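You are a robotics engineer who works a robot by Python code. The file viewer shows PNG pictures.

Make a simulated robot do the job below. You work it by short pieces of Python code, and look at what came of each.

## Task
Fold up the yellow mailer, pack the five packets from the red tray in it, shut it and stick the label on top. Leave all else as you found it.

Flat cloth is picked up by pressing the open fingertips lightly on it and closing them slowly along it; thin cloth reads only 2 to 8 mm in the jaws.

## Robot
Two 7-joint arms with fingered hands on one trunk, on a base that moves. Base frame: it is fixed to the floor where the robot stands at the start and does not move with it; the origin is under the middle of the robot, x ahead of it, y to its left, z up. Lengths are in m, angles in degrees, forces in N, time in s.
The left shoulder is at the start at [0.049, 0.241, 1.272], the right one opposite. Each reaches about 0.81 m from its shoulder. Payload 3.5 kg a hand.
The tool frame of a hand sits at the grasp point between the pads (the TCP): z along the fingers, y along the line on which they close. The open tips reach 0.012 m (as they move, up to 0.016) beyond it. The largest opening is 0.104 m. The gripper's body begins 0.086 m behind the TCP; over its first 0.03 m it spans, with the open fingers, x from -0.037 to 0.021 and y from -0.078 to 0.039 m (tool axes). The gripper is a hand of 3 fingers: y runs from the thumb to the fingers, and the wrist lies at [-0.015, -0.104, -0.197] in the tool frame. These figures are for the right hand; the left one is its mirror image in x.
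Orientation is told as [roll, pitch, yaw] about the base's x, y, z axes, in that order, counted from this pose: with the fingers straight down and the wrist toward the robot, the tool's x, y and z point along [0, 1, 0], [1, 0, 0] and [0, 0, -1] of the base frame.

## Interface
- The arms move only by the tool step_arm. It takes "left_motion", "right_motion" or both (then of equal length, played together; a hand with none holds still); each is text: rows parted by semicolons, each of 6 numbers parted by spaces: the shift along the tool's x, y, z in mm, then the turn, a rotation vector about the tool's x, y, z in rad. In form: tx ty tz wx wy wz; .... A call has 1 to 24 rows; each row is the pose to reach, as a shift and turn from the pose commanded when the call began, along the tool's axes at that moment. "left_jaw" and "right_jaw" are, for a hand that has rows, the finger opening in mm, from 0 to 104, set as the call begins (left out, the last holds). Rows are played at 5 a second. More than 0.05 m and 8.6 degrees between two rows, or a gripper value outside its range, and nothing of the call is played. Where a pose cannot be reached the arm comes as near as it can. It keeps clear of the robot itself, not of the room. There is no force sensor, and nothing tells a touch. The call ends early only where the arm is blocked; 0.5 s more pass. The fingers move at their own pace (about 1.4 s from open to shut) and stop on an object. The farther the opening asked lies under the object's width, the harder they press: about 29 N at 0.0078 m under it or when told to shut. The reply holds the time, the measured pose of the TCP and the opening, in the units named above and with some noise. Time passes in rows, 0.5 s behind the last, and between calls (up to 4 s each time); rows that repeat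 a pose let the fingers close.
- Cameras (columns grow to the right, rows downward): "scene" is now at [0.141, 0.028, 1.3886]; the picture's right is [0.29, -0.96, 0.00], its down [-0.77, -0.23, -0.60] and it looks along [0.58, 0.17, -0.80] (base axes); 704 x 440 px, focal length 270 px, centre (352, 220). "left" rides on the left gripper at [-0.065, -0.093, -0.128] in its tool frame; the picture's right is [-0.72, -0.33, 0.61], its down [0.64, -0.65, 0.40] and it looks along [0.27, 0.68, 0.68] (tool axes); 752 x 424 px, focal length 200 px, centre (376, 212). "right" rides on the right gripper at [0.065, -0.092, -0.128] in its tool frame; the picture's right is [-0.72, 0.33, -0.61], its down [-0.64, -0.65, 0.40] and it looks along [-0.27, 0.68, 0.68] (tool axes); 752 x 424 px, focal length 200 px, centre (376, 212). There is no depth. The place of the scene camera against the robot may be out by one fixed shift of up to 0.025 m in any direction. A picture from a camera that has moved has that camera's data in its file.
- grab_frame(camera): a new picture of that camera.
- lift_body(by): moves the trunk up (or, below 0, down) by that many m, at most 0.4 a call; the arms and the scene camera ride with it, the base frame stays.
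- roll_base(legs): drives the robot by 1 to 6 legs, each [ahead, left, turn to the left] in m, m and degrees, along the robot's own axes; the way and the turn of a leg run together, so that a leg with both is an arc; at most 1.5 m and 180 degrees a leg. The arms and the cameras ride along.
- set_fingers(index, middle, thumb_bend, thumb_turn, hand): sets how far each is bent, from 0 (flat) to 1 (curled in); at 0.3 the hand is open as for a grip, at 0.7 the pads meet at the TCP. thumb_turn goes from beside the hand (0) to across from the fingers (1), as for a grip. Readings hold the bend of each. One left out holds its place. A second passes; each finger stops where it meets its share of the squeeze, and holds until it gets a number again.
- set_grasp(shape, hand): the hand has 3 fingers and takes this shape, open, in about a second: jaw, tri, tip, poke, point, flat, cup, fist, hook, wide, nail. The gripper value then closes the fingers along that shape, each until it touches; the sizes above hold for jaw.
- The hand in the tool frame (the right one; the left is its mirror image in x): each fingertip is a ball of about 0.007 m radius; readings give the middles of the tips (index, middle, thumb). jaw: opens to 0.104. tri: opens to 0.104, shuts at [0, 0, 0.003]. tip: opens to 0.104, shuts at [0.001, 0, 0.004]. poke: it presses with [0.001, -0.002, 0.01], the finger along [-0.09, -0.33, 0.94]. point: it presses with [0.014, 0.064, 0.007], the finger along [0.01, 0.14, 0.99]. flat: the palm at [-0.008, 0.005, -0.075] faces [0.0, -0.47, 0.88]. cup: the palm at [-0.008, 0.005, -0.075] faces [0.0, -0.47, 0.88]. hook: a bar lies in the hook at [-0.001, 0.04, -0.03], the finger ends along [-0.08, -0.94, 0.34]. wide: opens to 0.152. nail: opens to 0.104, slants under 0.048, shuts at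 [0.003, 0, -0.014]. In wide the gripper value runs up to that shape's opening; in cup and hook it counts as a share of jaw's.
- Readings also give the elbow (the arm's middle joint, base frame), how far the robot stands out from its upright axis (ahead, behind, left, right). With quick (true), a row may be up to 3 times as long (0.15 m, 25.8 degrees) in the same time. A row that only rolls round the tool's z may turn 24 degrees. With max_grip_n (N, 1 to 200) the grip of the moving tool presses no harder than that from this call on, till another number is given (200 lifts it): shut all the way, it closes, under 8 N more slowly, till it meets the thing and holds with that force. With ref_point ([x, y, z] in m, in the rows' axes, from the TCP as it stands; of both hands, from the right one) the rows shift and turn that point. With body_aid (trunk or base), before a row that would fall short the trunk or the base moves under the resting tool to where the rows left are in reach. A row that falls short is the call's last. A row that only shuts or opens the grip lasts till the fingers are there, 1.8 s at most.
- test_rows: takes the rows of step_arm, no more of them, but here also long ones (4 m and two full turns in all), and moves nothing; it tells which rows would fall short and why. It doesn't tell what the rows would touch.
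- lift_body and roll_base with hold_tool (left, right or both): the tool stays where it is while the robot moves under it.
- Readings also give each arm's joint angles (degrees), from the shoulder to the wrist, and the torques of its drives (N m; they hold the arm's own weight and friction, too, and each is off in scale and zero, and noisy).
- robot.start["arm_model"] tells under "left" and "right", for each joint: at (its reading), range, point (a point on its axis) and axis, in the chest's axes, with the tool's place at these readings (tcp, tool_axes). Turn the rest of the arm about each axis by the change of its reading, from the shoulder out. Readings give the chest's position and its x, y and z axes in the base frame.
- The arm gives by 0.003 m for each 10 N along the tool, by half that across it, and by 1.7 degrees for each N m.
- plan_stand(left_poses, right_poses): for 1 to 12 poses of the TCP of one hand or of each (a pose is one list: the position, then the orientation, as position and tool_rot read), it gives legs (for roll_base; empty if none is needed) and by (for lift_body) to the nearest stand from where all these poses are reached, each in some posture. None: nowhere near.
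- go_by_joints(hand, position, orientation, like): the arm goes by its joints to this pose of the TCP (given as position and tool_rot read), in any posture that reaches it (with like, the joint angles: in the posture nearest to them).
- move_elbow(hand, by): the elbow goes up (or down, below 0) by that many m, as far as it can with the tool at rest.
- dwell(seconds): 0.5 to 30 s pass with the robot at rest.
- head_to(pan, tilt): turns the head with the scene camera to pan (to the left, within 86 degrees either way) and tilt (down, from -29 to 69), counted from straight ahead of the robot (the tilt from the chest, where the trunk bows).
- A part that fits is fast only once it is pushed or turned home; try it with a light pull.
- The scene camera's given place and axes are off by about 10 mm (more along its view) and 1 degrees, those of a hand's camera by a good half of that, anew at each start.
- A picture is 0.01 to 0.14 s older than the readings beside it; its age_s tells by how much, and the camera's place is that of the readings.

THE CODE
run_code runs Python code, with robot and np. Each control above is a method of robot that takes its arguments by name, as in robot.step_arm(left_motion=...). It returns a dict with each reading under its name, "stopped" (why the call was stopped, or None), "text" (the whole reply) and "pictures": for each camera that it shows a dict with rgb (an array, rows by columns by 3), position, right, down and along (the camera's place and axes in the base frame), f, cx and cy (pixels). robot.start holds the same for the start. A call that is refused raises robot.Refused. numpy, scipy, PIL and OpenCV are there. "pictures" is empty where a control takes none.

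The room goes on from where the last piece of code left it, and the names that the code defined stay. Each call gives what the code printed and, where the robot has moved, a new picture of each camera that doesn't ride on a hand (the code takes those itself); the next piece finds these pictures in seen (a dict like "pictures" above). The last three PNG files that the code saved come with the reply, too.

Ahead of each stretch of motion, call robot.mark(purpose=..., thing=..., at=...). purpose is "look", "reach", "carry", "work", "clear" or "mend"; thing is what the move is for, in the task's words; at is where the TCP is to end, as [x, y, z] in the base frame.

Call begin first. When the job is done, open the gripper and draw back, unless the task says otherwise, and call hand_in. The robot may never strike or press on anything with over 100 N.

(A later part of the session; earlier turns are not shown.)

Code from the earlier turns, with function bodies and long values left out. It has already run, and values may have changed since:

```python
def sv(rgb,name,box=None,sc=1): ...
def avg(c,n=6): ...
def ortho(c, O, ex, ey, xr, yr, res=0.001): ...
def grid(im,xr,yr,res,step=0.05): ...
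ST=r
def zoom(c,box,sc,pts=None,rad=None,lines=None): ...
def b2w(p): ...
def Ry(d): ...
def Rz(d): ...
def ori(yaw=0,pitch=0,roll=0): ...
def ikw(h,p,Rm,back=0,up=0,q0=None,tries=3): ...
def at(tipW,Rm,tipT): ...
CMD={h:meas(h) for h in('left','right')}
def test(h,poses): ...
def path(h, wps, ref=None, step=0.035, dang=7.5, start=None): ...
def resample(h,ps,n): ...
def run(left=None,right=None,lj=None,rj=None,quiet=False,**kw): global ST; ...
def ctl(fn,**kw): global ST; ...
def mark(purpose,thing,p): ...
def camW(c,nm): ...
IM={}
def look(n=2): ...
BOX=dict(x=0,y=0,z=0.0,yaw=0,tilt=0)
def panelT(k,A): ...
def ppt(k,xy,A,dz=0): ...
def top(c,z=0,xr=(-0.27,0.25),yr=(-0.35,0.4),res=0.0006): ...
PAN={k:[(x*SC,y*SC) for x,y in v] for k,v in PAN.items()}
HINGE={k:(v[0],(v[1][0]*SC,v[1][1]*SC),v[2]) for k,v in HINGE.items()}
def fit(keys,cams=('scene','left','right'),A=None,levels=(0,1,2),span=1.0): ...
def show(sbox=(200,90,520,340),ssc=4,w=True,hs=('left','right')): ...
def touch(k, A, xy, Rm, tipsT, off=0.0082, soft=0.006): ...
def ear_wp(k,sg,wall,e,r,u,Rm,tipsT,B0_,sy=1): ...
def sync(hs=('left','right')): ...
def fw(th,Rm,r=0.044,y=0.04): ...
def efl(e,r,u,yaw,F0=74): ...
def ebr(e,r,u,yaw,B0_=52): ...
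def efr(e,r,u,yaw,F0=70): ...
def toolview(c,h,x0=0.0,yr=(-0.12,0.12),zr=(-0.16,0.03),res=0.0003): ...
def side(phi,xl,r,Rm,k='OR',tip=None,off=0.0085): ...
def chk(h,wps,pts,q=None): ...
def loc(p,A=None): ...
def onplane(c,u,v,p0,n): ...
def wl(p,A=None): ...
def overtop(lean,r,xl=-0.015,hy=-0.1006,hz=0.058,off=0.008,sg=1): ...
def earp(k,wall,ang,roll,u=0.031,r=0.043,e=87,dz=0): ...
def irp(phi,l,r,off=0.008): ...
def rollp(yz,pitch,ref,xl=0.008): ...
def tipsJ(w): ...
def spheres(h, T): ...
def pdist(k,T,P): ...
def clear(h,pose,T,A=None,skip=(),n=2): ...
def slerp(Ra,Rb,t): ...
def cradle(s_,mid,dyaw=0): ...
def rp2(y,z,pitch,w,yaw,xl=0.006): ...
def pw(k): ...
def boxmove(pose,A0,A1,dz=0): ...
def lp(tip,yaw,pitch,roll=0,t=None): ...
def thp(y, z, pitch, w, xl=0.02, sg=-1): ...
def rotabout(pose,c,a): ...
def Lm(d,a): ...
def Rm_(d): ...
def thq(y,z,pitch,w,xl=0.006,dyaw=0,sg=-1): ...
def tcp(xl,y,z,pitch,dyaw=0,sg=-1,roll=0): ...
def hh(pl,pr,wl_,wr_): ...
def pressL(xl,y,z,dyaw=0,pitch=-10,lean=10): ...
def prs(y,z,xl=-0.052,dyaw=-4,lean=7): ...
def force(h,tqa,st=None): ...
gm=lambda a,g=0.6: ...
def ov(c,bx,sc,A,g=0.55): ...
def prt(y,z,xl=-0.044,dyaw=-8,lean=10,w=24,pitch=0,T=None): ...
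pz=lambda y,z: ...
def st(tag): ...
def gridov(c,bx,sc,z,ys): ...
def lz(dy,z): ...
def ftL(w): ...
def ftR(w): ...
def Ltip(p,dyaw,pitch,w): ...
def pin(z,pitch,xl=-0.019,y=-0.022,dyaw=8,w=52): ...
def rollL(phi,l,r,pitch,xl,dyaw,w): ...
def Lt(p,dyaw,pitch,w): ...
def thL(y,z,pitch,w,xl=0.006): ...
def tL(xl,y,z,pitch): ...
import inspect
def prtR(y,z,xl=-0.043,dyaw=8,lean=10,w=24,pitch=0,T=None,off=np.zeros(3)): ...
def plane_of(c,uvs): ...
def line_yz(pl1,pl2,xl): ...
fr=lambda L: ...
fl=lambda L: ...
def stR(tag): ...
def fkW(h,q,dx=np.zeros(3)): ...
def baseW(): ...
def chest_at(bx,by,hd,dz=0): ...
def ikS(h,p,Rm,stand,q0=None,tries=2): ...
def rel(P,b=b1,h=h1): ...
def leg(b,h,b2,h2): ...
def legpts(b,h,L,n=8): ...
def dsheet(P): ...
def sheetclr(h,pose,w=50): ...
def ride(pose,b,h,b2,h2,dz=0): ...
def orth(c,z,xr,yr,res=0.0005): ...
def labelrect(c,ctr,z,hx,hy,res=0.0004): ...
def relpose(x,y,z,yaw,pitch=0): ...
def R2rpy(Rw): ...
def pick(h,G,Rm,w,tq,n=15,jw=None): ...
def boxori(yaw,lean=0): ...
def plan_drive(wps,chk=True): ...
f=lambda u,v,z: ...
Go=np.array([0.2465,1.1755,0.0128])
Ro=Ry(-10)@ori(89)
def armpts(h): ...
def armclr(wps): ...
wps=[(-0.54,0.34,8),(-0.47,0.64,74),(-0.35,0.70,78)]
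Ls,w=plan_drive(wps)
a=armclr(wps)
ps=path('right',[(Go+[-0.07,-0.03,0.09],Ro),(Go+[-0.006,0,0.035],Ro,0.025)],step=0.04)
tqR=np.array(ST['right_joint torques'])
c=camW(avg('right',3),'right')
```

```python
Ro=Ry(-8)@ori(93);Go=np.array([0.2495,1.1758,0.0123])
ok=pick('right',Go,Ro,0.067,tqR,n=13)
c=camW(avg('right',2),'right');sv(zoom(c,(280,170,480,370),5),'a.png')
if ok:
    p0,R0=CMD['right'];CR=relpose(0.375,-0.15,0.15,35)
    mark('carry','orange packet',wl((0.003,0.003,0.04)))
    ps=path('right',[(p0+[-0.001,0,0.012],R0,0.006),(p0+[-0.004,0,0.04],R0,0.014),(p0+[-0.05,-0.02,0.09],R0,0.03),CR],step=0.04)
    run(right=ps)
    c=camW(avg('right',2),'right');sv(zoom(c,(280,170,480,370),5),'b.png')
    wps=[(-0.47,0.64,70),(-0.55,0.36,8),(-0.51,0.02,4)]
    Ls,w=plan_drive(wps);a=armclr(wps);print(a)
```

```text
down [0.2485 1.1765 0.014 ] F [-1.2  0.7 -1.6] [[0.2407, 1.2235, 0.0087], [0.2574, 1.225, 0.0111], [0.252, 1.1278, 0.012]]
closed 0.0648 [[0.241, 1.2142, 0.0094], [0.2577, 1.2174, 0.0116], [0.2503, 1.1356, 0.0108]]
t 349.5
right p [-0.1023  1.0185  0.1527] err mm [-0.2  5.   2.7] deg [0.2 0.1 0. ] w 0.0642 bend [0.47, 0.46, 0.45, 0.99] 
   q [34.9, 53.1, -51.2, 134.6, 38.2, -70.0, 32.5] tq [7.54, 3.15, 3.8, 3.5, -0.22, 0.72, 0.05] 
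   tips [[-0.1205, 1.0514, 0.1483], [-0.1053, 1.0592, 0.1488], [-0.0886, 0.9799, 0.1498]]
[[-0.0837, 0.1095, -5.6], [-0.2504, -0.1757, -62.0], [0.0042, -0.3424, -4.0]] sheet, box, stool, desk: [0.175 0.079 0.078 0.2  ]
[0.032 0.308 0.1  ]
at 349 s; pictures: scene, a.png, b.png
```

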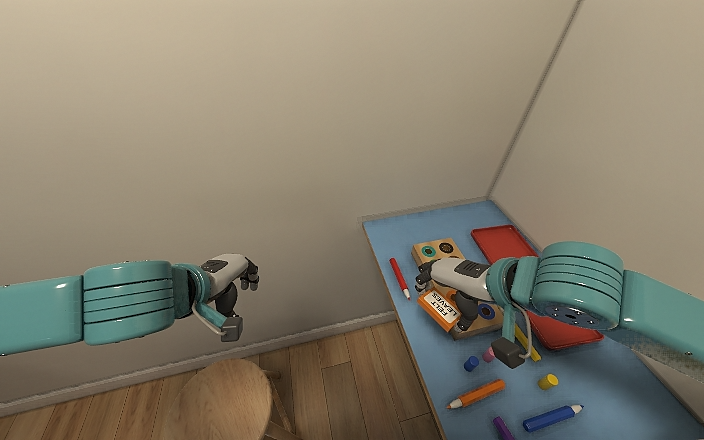

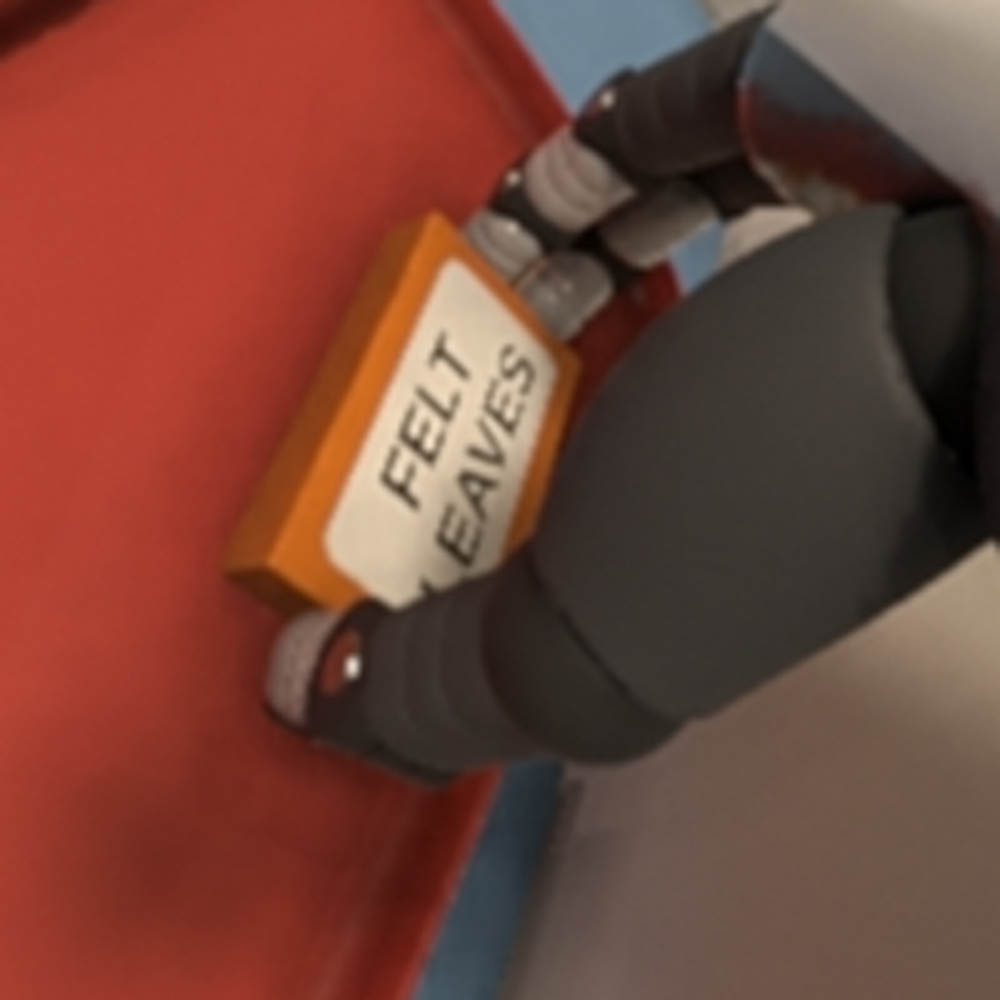

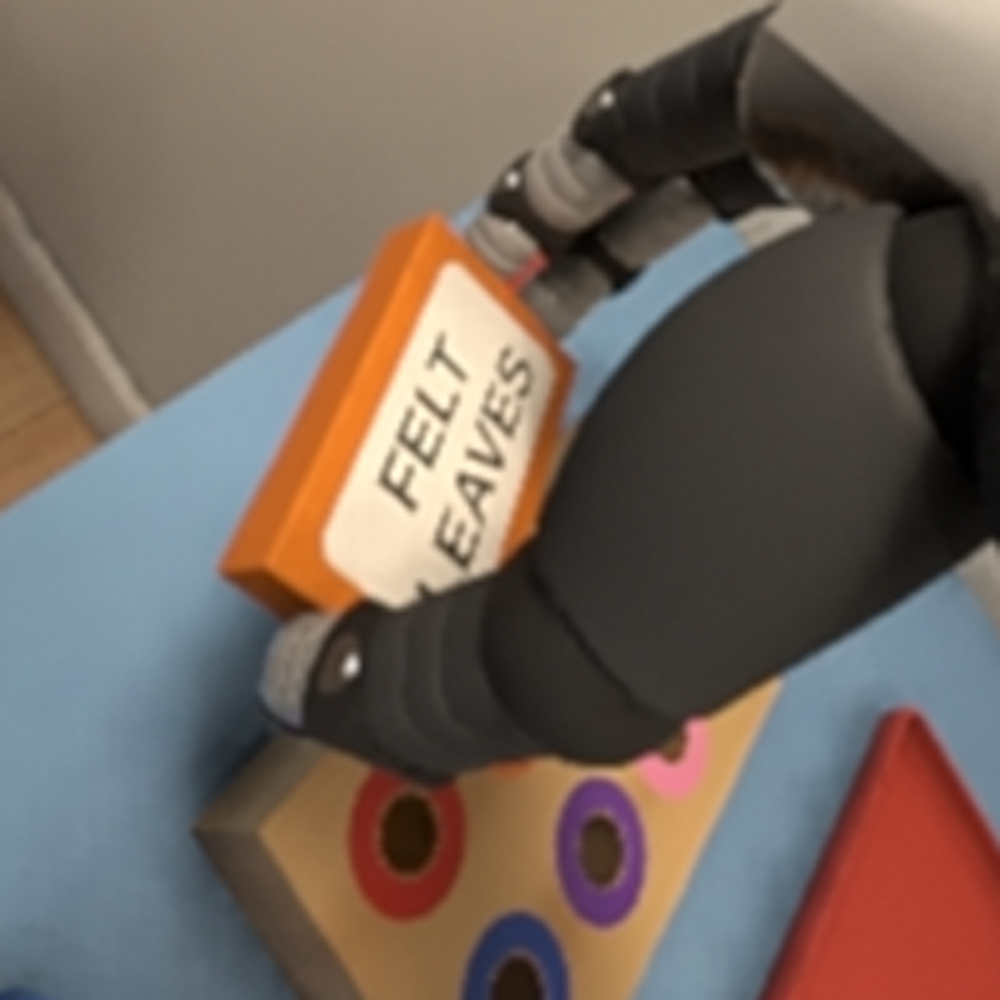

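```python
wps=[(-0.47,0.64,70),(-0.56,0.34,6),(-0.475,-0.112,12)]
Ls,w=plan_drive(wps);a=armclr(wps);print(a)
if w[0]>0.05 and w[1]>0.03:
    mark('carry','orange packet',wl((0.003,0.003,0.04)))
    ctl('roll_base',legs=Ls);sync();print(baseW(),ST['t'],ST['right_gripper_width'])
    look(3);fit(['x','y','yaw','B','F','lid','DL','DR'],span=0.8);show(sbox=(200,150,520,420))
for k in('lid','T','DL','B','F'): print(k,np.round(PAN[k],4).tolist() if not isinstance(PAN[k],dict) else PAN[k],HINGE.get(k))
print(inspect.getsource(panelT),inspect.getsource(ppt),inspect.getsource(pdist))
```

```text
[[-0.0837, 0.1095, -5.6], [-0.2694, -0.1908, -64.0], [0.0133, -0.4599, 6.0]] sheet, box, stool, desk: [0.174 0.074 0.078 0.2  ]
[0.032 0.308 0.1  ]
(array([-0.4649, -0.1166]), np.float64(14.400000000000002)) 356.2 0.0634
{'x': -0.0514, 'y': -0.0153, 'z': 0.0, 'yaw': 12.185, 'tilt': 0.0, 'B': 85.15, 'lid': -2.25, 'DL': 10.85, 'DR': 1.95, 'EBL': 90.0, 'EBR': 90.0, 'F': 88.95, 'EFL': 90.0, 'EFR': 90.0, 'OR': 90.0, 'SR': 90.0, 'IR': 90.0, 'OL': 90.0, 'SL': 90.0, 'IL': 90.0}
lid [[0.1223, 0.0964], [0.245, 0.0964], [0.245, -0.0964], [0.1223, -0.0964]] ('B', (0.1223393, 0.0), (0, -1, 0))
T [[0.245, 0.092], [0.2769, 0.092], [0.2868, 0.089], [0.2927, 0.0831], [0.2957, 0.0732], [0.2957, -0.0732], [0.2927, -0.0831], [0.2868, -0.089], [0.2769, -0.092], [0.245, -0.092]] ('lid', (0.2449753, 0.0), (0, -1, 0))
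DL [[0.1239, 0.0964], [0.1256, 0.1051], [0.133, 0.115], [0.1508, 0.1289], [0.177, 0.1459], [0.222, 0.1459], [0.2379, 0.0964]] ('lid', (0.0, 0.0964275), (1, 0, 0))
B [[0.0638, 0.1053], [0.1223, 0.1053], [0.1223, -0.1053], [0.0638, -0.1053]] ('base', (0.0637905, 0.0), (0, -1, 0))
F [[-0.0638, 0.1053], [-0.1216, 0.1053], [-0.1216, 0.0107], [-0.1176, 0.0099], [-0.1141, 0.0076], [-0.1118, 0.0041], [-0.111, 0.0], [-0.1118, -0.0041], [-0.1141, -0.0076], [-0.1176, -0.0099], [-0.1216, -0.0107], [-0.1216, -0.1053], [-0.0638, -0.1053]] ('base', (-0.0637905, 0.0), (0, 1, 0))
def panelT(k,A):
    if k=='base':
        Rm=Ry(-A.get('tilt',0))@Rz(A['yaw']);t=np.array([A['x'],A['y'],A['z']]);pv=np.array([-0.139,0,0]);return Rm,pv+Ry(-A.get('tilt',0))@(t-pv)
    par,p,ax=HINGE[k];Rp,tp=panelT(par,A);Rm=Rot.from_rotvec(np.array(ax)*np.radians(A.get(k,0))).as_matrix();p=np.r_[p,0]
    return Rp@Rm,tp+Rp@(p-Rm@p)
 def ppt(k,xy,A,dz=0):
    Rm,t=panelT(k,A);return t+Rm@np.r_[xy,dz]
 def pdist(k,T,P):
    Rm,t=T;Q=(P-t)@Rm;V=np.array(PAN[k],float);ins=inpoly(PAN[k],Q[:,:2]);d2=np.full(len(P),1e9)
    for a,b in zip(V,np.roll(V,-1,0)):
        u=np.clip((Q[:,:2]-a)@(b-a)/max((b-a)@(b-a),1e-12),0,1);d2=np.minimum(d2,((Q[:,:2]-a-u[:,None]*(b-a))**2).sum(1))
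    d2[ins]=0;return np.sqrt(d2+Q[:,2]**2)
at 356 s; pictures: scene, a.png, b.png, c.png
```

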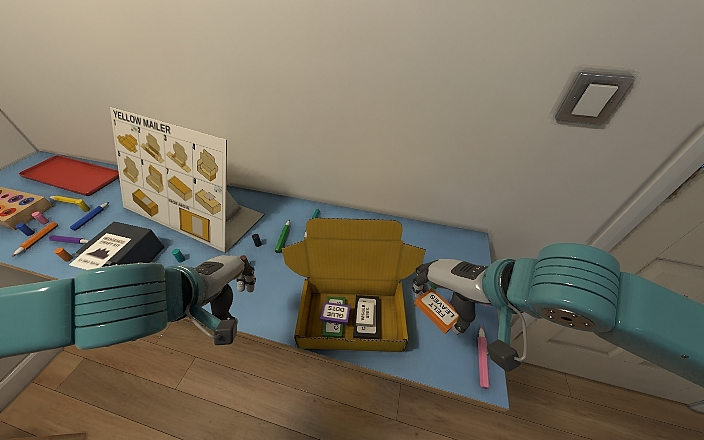

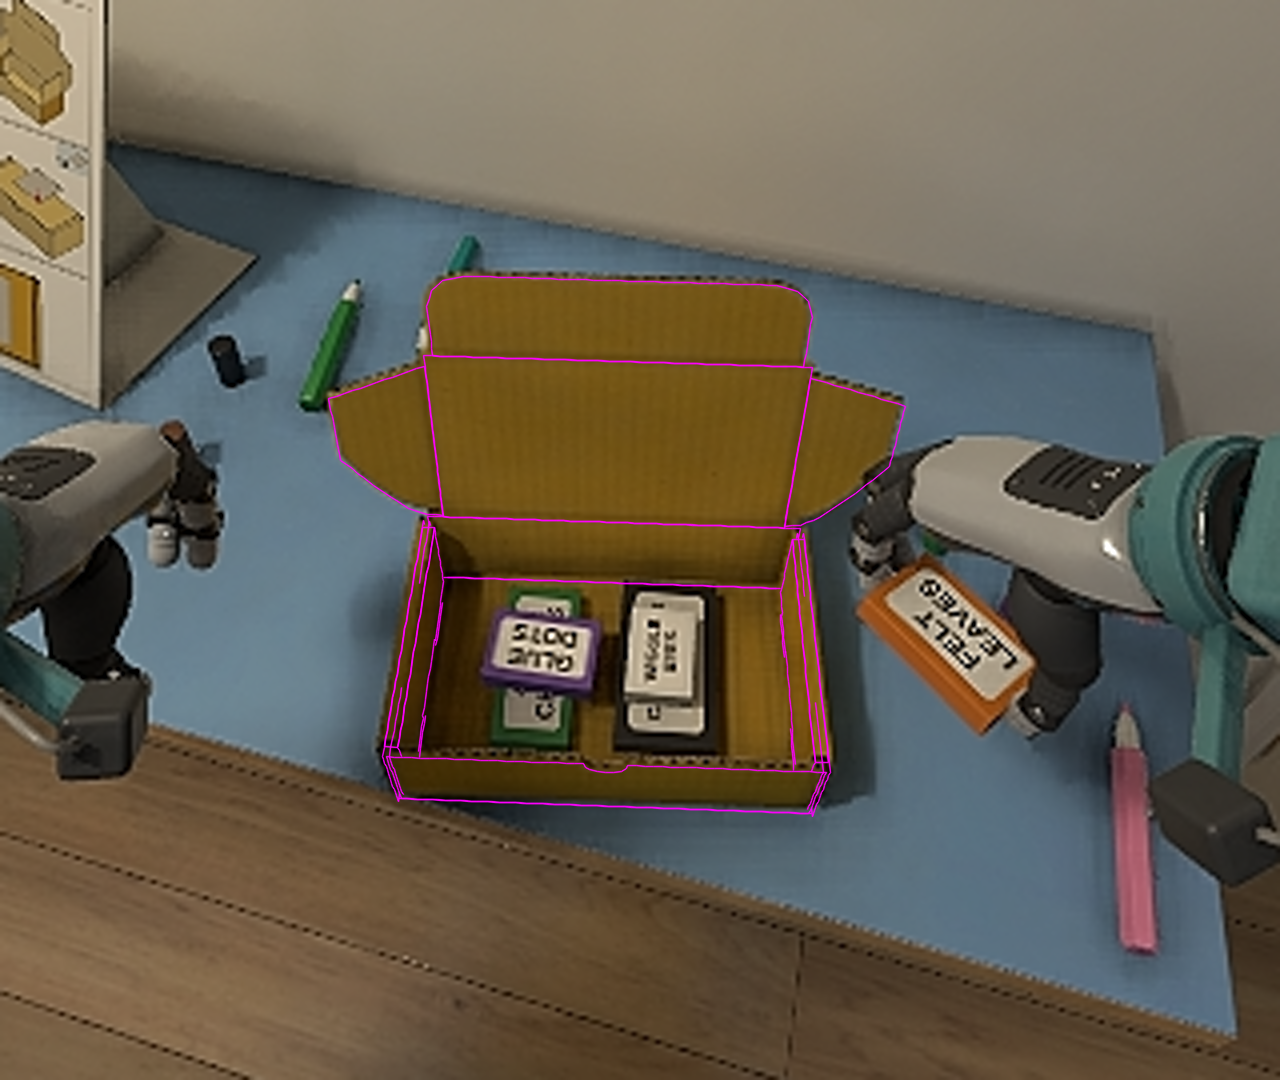

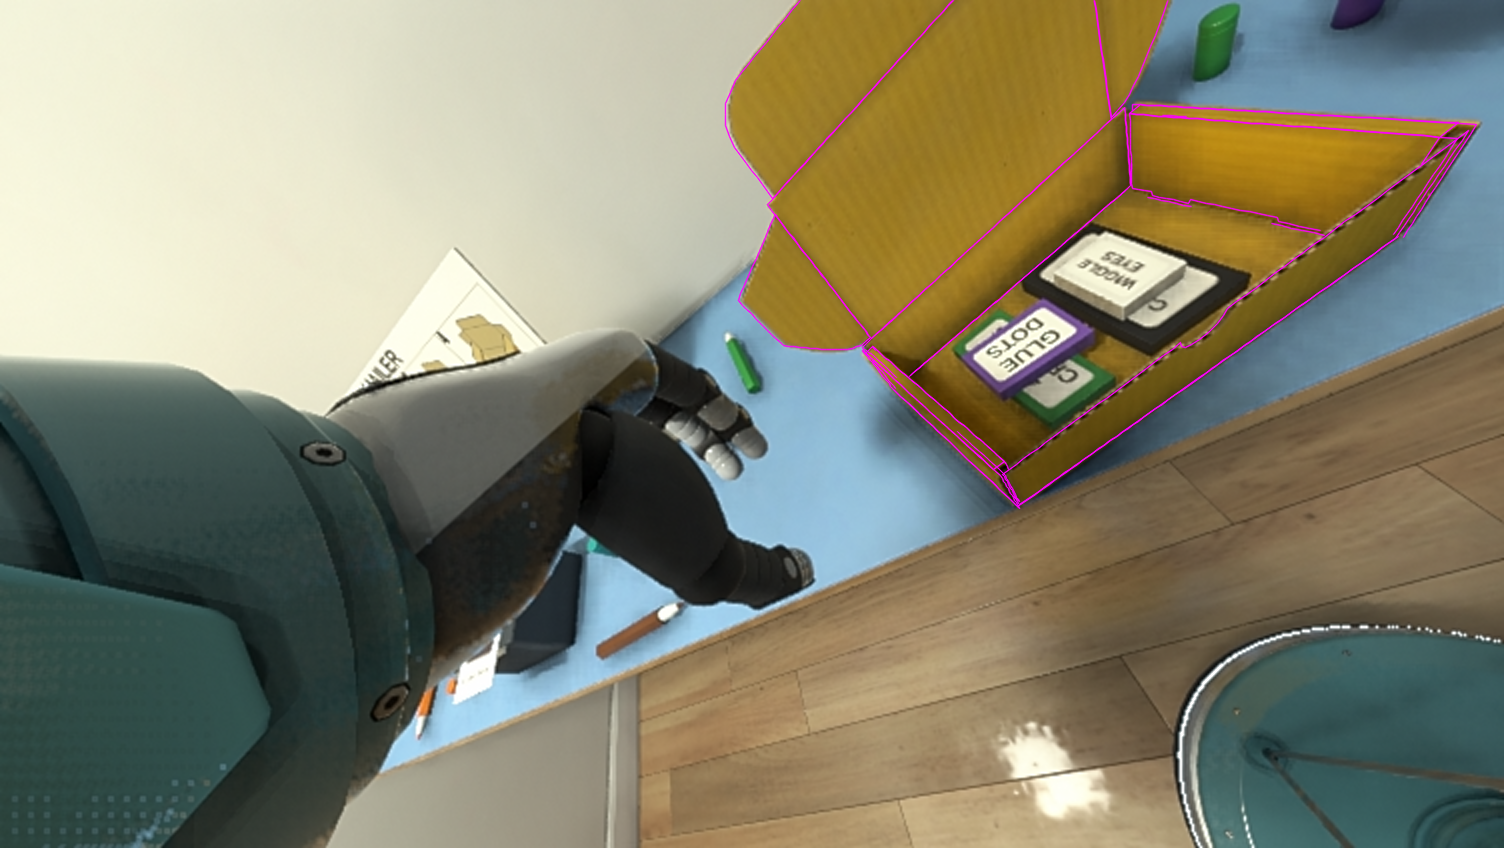

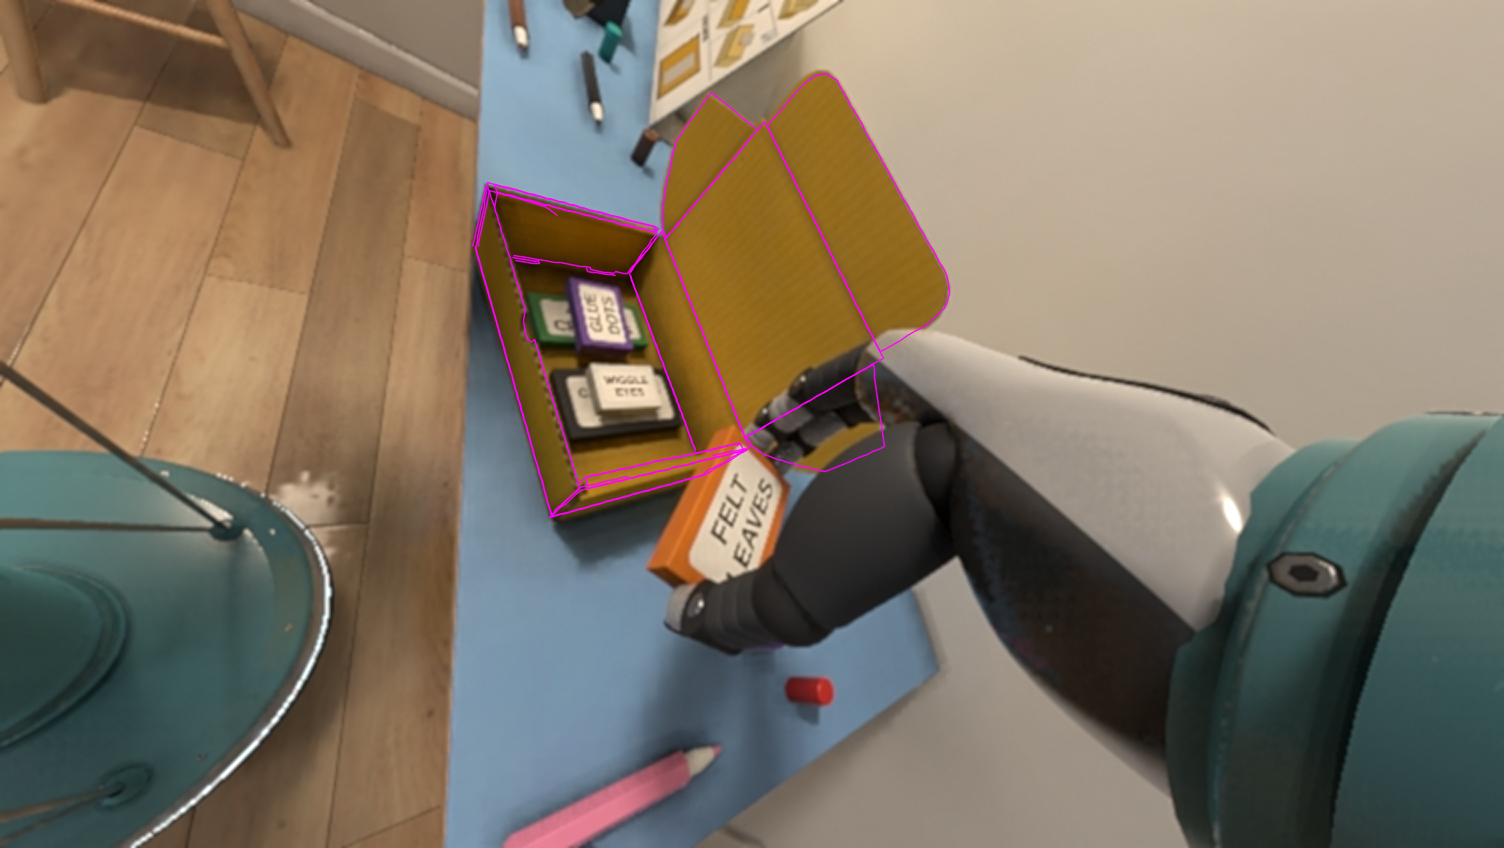

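```python
def topl(c,z,xr=(-0.08,0.08),yr=(-0.12,0.12),res=0.00025):
    Rb=Rz(BOX['yaw']);return grid(ortho(c,wl((0,0,z)),Rb[:,0],Rb[:,1],xr,yr,res),xr,yr,res,0.02)
sv(np.vstack([topl(IM['left'],0.028),topl(IM['right'],0.028)]),'a.png')
```

```text
at 356 s; pictures: a.png
```

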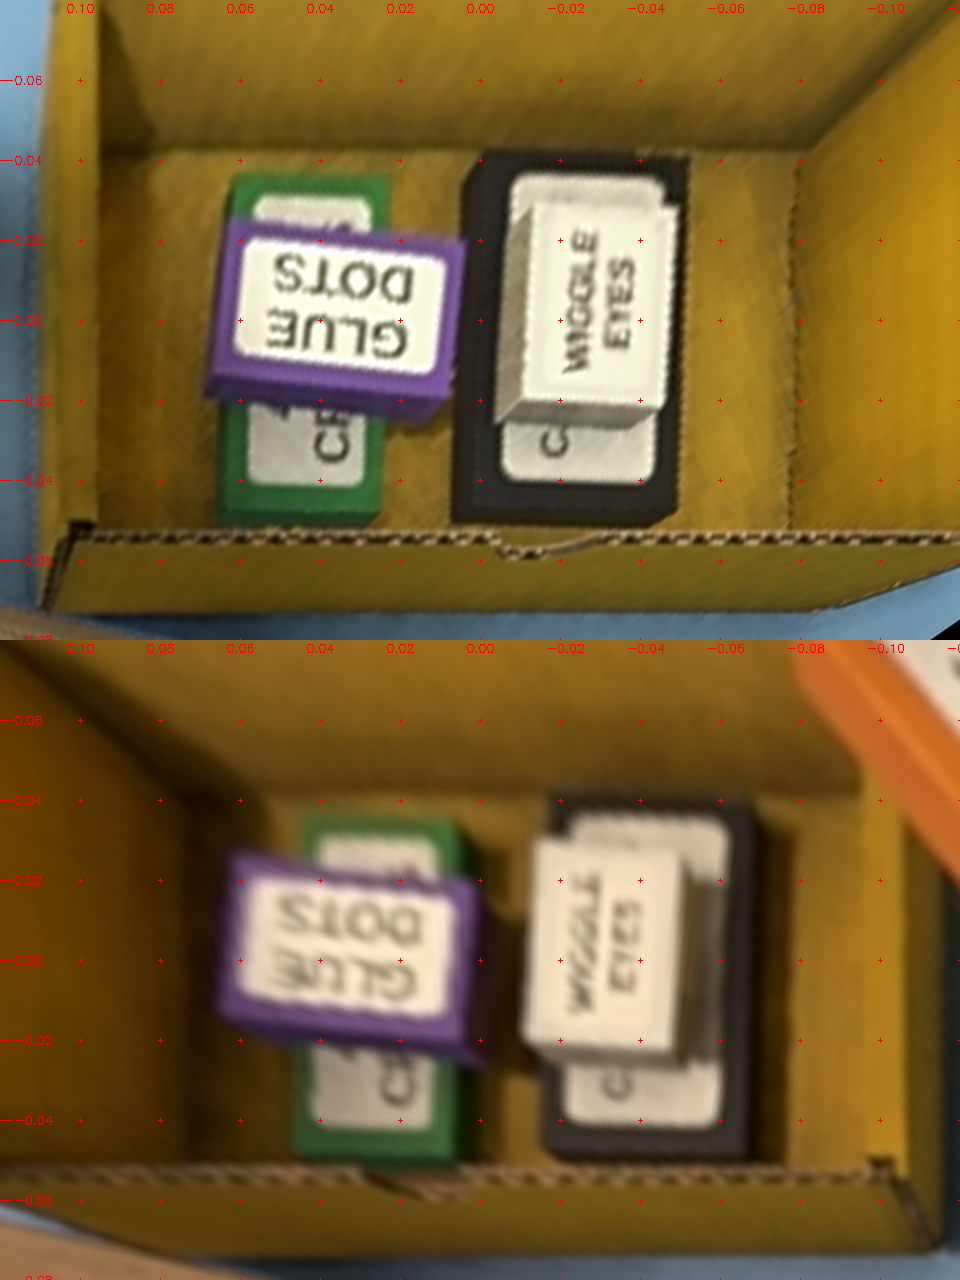

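```python
Rp=boxori(87,8);PO=wl((0.002,-0.003,0.0395));p0,R0=CMD['right']
ps=path('right',[(PO+[-0.022,-0.03,0.085],slerp(R0,Rp,0.9)),(PO+[-0.003,0,0.04],Rp,0.02),(PO+[0,0,0.01],Rp,0.015),(PO,Rp,0.005)],step=0.03)
print(min(clear('right',p,tipsJ(70),skip=('base',))[0] for p in ps),min(hh(CMD['left'],p,50,70)[0] for p in ps))
r=test('right',ps)
if 'every row' in r['text']:
    mark('carry','orange packet',PO)
    run(right=ps)
    c=camW(avg('left',2),'left');sv(zoom(c,(440,40,752,270),4),'b.png')
```

```text
(29.0, 'idx', 'desk') 127.8
every row is in reach
right fingertips at the last pose, as now bent (base frame): [[0.57, 0.078, 0.837], [0.583, 0.087, 0.84], [0.609, 0.01, 0.838]]
t 359.5
right p [-0.0482 -0.0159  0.0422] err mm [0.6 1.9 2.7] deg [ 0.2  0.3 -0. ] w 0.0637 bend [0.47, 0.46, 0.45, 0.99] 
   q [47.3, 24.6, -69.8, 91.7, 59.7, -51.2, -31.8] tq [10.24, 0.14, 3.39, 3.73, -0.01, 0.37, 0.12] 
   tips [[-0.059, 0.0202, 0.0374], [-0.043, 0.0239, 0.0408], [-0.042, -0.0564, 0.0388]]
at 359 s; pictures: scene, b.png
```

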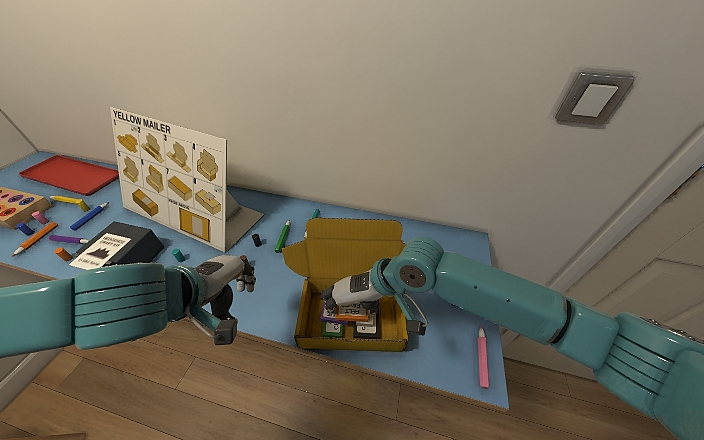

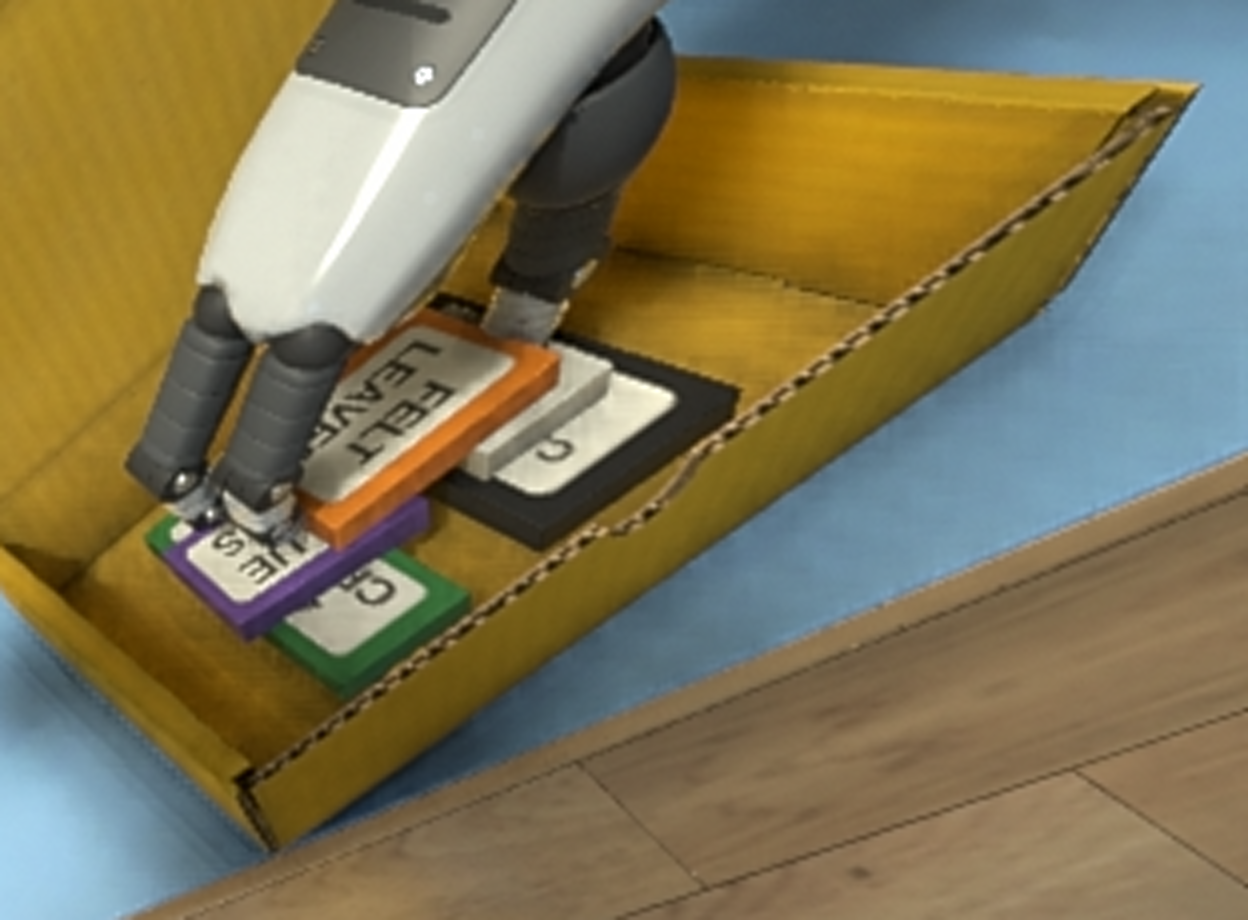

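```python
def lidF(A=None):
    A=A or BOX;Rm,t=panelT('lid',A);o=t+Rm@np.array([0.12234,0,0]);return o,Rm[:,0],Rm[:,1],Rm[:,2]   # hinge, s, y, v (inner normal)
YH=0.0964
def lidpt(sg,s,u,v,A=None):
    o,es,ey,ev=lidF(A);return o+s*es+sg*(YH+u)*ey+v*ev
def hori(sg,gam,dl=25): return Rz(BOX['yaw']-sg*gam)@Ry(-(90-dl))@ori(-90*sg)
HN={1:'left',-1:'right'}
def thT(w): return np.array([0,-(w/2000+0.008),0.003])
def hookpose(sg,al,gam,w=36,s=0.083,ell=0.008,du=0,dv=0,A=None,dl=25):
    a=np.radians(al);n=np.radians(gam+30);rho=0.009
    if al<60-gam:
        e=0.0495*np.array([np.cos(a),np.sin(a)]);b=e+rho*np.array([np.cos(n),-np.sin(n)])+ell*np.array([-np.sin(n),-np.cos(n)])
    else: b=(0.0495-ell)*np.array([np.cos(a),np.sin(a)])+rho*np.array([np.sin(a),-np.cos(a)])
    Rm=hori(sg,gam,dl);return at(lidpt(sg,s,b[0]+du,b[1]+dv,A),Rm,thT(w)),Rm
def fuv(sg,pose,w,A=None):
    o,es,ey,ev=lidF(A);T=tipsJ(w)*(np.array([-1,1,1]) if sg>0 else 1);P=pose[0]+T@pose[1].T-o
    return np.c_[P@es,sg*(P@ey)-YH,P@ev].round(4)
SEQ=[(0,27,0.006),(10,18,0.007),(20,8,0.008),(30,-1,0.009),(45,-10,0.011),(60,-12,0.012),(75,-10,0.012),(88,-6,0.012),(100,-3,0.012)]
qs={}
for al,gam,ell in SEQ:
    A={**BOX,'DL':al,'DR':al};P={sg:hookpose(sg,al,gam,ell=ell) for sg in(1,-1)}
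    print(al,gam,fuv(1,P[1],36)[1:].tolist(),clear('left',P[1],tipsJ(36),A,n=2),hh(P[1],P[-1],36,36))
    for sg in(1,-1):
        e,q=ikw(HN[sg],*P[sg],q0=qs.get(sg,[20,40,-30,110,60,-50,-30]));qs[sg]=q;print('     ',HN[sg],round(e,1),q.round(0))
def carrypose(sg,phi,al=97,s=0.085,d=0.037,dl=25,B=88):
    A={**BOX,'B':B,'lid':180-phi-B,'DL':al,'DR':al};a=np.radians(al);Rm=hori(sg,0,dl)
    return (at(lidpt(sg,s,d*np.cos(a),d*np.sin(a),A),Rm,(0,0,0.0035)),Rm),A
for phi in(90,70,50,33):
    P={sg:carrypose(sg,phi)[0] for sg in(1,-1)};A=carrypose(1,phi)[1]
    print(phi,loc(P[1][0]).round(3),clear('left',P[1],tipsJ(2),A,skip=('DL',),n=3))
    for sg in(1,-1):
        e,q=ikw(HN[sg],*P[sg],q0=qs[sg]);qs[sg]=q;print('     ',HN[sg],round(e,1),q.round(0))
```

```text
0 27 [[0.0902, 0.001, 0.0087], [0.0827, 0.0485, -0.0114]] [(1.2, 'mid', 'DL'), (1.2, 'mid', 'lid')] (178.5, 'mid', 'mid')
      left 0.0 [  38.   48.  -56.   97.  119.  -31. -146.]
      right 0.0 [  72.   55. -106.  102.   24.   14.  -35.]
10 18 [[0.0912, -0.0011, 0.009], [0.0827, 0.0488, -0.0035]] [(1.4, 'thumb', 'DL'), (1.5, 'mid', 'lid')] (167.7, 'mid', 'mid')
      left 0.0 [  40.   51.  -64.  104.  103.  -14. -126.]
      right 0.0 [ 52.  57. -83. 109.  21.  -1. -37.]
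20 8 [[0.0923, -0.0031, 0.0079], [0.0827, 0.0481, 0.0042]] [(0.4, 'mid', 'lid'), (0.9, 'thumb', 'DL')] (152.5, 'mid', 'mid')
      left 0.0 [ 18.  40. -38. 111.  57. -26. -93.]
      right 0.0 [ 34.  52. -63. 115.   7. -16. -30.]
30 -1 [[0.0933, -0.005, 0.0073], [0.0827, 0.0459, 0.0116]] [(-0.2, 'mid', 'lid'), (0.5, 'thumb', 'DL')] (137.0, 'mid', 'mid')
      left 0.0 [  9.  28. -28. 115.  36. -34. -83.]
      right 0.0 [ 24.  46. -55. 119.  -3. -28. -25.]
45 -10 [[0.0943, -0.0101, 0.0085], [0.0827, 0.0394, 0.0206]] [(-0.1, 'thumb', 'DL'), (1.0, 'mid', 'lid')] (114.2, 'mid', 'mid')
      left 0.0 [  2.  16. -23. 118.  18. -39. -78.]
      right 0.0 [ 19.  39. -51. 121. -13. -40. -23.]
60 -12 [[0.0945, -0.0196, 0.0138], [0.0827, 0.0293, 0.0276]] [(-0.3, 'thumb', 'DL'), (6.3, 'mid', 'lid')] (92.1, 'mid', 'mid')
      left 0.0 [  0.  11. -23. 119.  13. -41. -78.]
      right 0.0 [ 18.  35. -52. 122. -16. -44. -22.]
75 -10 [[0.0943, -0.0314, 0.0208], [0.0827, 0.0181, 0.0329]] [(0.8, 'thumb', 'DL'), (13.3, 'mid', 'lid')] (71.6, 'mid', 'mid')
      left 0.0 [  0.  12. -25. 120.  13. -41. -78.]
      right 0.0 [ 18.  35. -53. 122. -15. -44. -23.]
88 -6 [[0.0938, -0.0403, 0.0275], [0.0827, 0.0099, 0.0362]] [(1.1, 'thumb', 'DL'), (20.0, 'mid', 'lid')] (59.2, 'mid', 'mid')
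      left 0.0 [  2.  15. -27. 120.  18. -40. -79.]
      right 0.0 [ 20.  37. -54. 122. -13. -41. -25.]
100 -3 [[0.0935, -0.0488, 0.0315], [0.0827, 0.0019, 0.0375]] [(0.9, 'thumb', 'DL'), (24.0, 'mid', 'lid')] (46.6, 'mid', 'mid')
      left 0.0 [  3.  17. -28. 120.  22. -39. -81.]
      right 0.0 [ 21.  38. -56. 122. -10. -39. -26.]
90 [0.026 0.092 0.145] [(24.1, 'mid', 'lid'), (34.7, 'mid', 'T'), (72.8, 'idx', 'IL')]
      left 0.0 [  2.  25. -28. 122.  29. -36. -82.]
      right 0.0 [ 20.  44. -56. 124.  -9. -33. -25.]
70 [-0.001  0.092  0.127] [(21.1, 'mid', 'lid'), (34.1, 'mid', 'T'), (55.6, 'idx', 'IL')]
      left 0.0 [ -4.  26. -28. 123.  27. -32. -83.]
      right 0.0 [ 13.  44. -54. 126. -16. -32. -24.]
50 [-0.02   0.092  0.102] [(19.0, 'mid', 'lid'), (30.2, 'mid', 'T'), (31.4, 'idx', 'IL')]
      left 0.0 [ -8.  27. -29. 121.  26. -27. -84.]
      right 0.0 [  6.  42. -52. 123. -22. -28. -22.]
33 [-0.029  0.092  0.075] [(7.0, 'thumb', 'IL'), (7.0, 'thumb', 'SL'), (8.3, 'thumb', 'OL')]
      left 0.0 [ -9.  27. -31. 117.  26. -21. -86.]
      right 0.0 [  2.  40. -50. 119. -27. -24. -21.]
at 359 s; pictures: none, as the robot has not moved
```

```python
PRE={sg:hookpose(sg,0,27,ell=0.006,du=0.028,dv=0.028) for sg in(1,-1)}
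d=PO+[0,0,-0.001]
pr=path('right',[(d+[0,0,0.015],Rp,0.015),(d+[-0.006,-0.004,0.06],Rp,0.025),(wl((-0.02,-0.09,0.135)),slerp(Rp,PRE[-1][1],0.55)),PRE[-1]],step=0.035,dang=6,start=(d,Rp))
p1,R1=CMD['left']
pl=path('left',[(wl((-0.02,0.17,0.15)),slerp(R1,PRE[1][1],0.6)),PRE[1]],step=0.035,dang=7.5)
n=max(len(pl),len(pr));print(len(pl),len(pr))
pl_=resample('left',pl,n);pr_=resample('right',pr,n)
for a,b in zip(pl_,pr_): print(clear('left',a,tipsJ(45),n=1),clear('right',b,tipsJ(80),skip=('base',),n=1),hh(a,b,45,80)[0],sheetclr('left',a))
def seqposes(sg,seq,**k): return [hookpose(sg,al,g,ell=e,**k) for al,g,e in seq]
for sg,ps in((1,pl_),(-1,pr_)):
    h=HN[sg];r=test(h,ps)
    allp=ps[1::2]+[ps[-1]]+seqposes(sg,SEQ)+[carrypose(sg,p)[0] for p in(70,50,33)]
    r=test(h,allp[:24])
```

```text
18 14
[(86.0, 'idx', 'DL')] [(37.5, 'thumb', 'IR')] 130.0 0.262
[(82.2, 'mid', 'DL')] [(39.7, 'thumb', 'IR')] 121.4 0.263
[(78.9, 'mid', 'DL')] [(44.4, 'thumb', 'IR')] 114.0 0.264
[(76.5, 'mid', 'DL')] [(50.2, 'thumb', 'IR')] 108.9 0.266
[(73.8, 'mid', 'DL')] [(45.0, 'thumb', 'IR')] 114.0 0.268
[(71.2, 'mid', 'DL')] [(42.2, 'thumb', 'IR')] 119.8 0.27
[(68.8, 'mid', 'DL')] [(42.1, 'thumb', 'IR')] 126.2 0.273
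[(67.1, 'mid', 'DL')] [(44.8, 'thumb', 'IR')] 133.6 0.276
[(66.0, 'mid', 'DL')] [(49.4, 'thumb', 'OR')] 141.7 0.279
[(65.5, 'mid', 'DL')] [(55.2, 'thumb', 'OR')] 150.1 0.274
[(65.5, 'mid', 'DL')] [(62.6, 'thumb', 'OR')] 159.3 0.269
[(59.1, 'mid', 'DL')] [(69.1, 'thumb', 'DR')] 167.4 0.259
[(53.1, 'mid', 'DL')] [(56.8, 'thumb', 'DR')] 173.9 0.249
[(47.7, 'mid', 'DL')] [(45.9, 'thumb', 'DR')] 180.9 0.24
[(42.4, 'mid', 'DL')] [(37.5, 'thumb', 'DR')] 187.8 0.231
[(37.0, 'mid', 'DL')] [(33.1, 'thumb', 'DR')] 195.6 0.224
[(31.5, 'mid', 'DL')] [(33.9, 'thumb', 'DR')] 203.7 0.217
[(24.9, 'thumb', 'DL')] [(38.7, 'mid', 'DR')] 212.2 0.209
every row is in reach
left fingertips at the last pose, as now bent (base frame): [[0.558, 0.171, 0.939], [0.565, 0.171, 0.955], [0.556, 0.236, 0.945]]
every row is in reach
left fingertips at the last pose, as now bent (base frame): [[0.535, 0.086, 0.871], [0.541, 0.089, 0.886], [0.504, 0.143, 0.877]]
every row is in reach
right fingertips at the last pose, as now bent (base frame): [[0.675, -0.039, 0.939], [0.677, -0.032, 0.955], [0.74, -0.081, 0.944]]
every row is in reach
right fingertips at the last pose, as now bent (base frame): [[0.592, -0.013, 0.871], [0.596, -0.008, 0.886], [0.631, -0.08, 0.875]]
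at 359 s; pictures: scene
```

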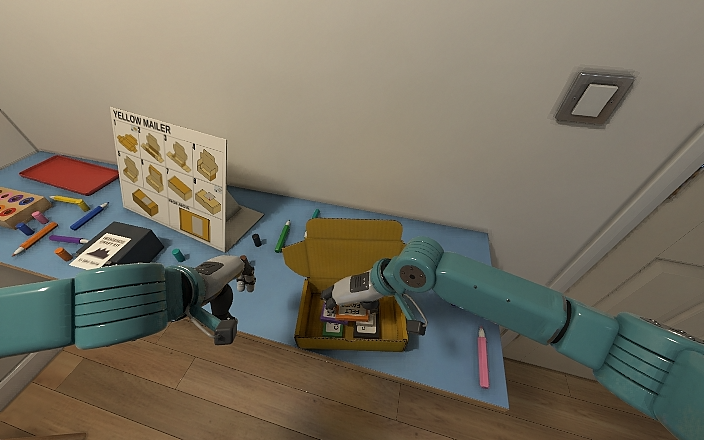

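```python
mark('clear','orange packet',d+[0,0,0.03])
run(right=[(d,Rp)]*2+path('right',[(d+[0,0,0.01],Rp,0.01),(d+[-0.002,0,0.03],Rp,0.02)],start=(d,Rp)),rj=80,quiet=True)
pr=path('right',[(d+[-0.006,-0.004,0.06],Rp,0.025),(wl((-0.02,-0.09,0.135)),slerp(Rp,PRE[-1][1],0.55)),PRE[-1]],step=0.035,dang=6)
mark('reach','side flaps of the lid',hookpose(1,0,27)[0])
run(left=pl,right=pr,lj=36,rj=36,max_grip_n=200)
print(b2w(np.array(ST['left_elbow'])),b2w(np.array(ST['right_elbow'])))
look(3);fit(['x','y','yaw','B','lid','DL','DR'],span=0.5);show(sbox=(200,150,520,420))
```

```text
t 365.0
left p [-0.0383  0.1441  0.1457] err mm [-1.5  0.9  1.6] deg [-0.  -0.1 -0.1] w 0.0331 bend [0.56, 0.56, 0.58, 1.0] 
   q [37.9, 56.9, -60.4, 102.4, -49.1, 27.3, 24.6] tq [6.08, 5.19, 6.64, 2.78, 0.53, -0.02, 0.05] 
   tips [[-0.0434, 0.1197, 0.1388], [-0.0365, 0.1176, 0.1542], [-0.0294, 0.1682, 0.1449]]
right p [ 0.0284 -0.1524  0.1445] err mm [1.1 1.2 0.4] deg [0.3 0.1 0.2] w 0.0341 bend [0.56, 0.57, 0.57, 1.0] 
   q [30.9, 58.9, -54.9, 106.7, 126.0, -22.8, -151.0] tq [8.72, 5.26, 4.28, 4.17, 0.26, 0.35, 0.14] 
   tips [[0.0128, -0.1326, 0.1378], [0.0192, -0.1286, 0.1528], [0.0466, -0.171, 0.1428]]
[-0.4278  0.3908  0.3219] [-0.205  -0.55    0.3196]
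{'x': -0.0494, 'y': -0.0148, 'z': 0.0, 'yaw': 12.185, 'tilt': 0.0, 'B': 86.65, 'lid': -3.75, 'DL': 13.85, 'DR': -0.3, 'EBL': 90.0, 'EBR': 90.0, 'F': 88.95, 'EFL': 90.0, 'EFR': 90.0, 'OR': 90.0, 'SR': 90.0, 'IR': 90.0, 'OL': 90.0, 'SL': 90.0, 'IL': 90.0}
at 365 s; pictures: scene, a.png, b.png, c.png
```

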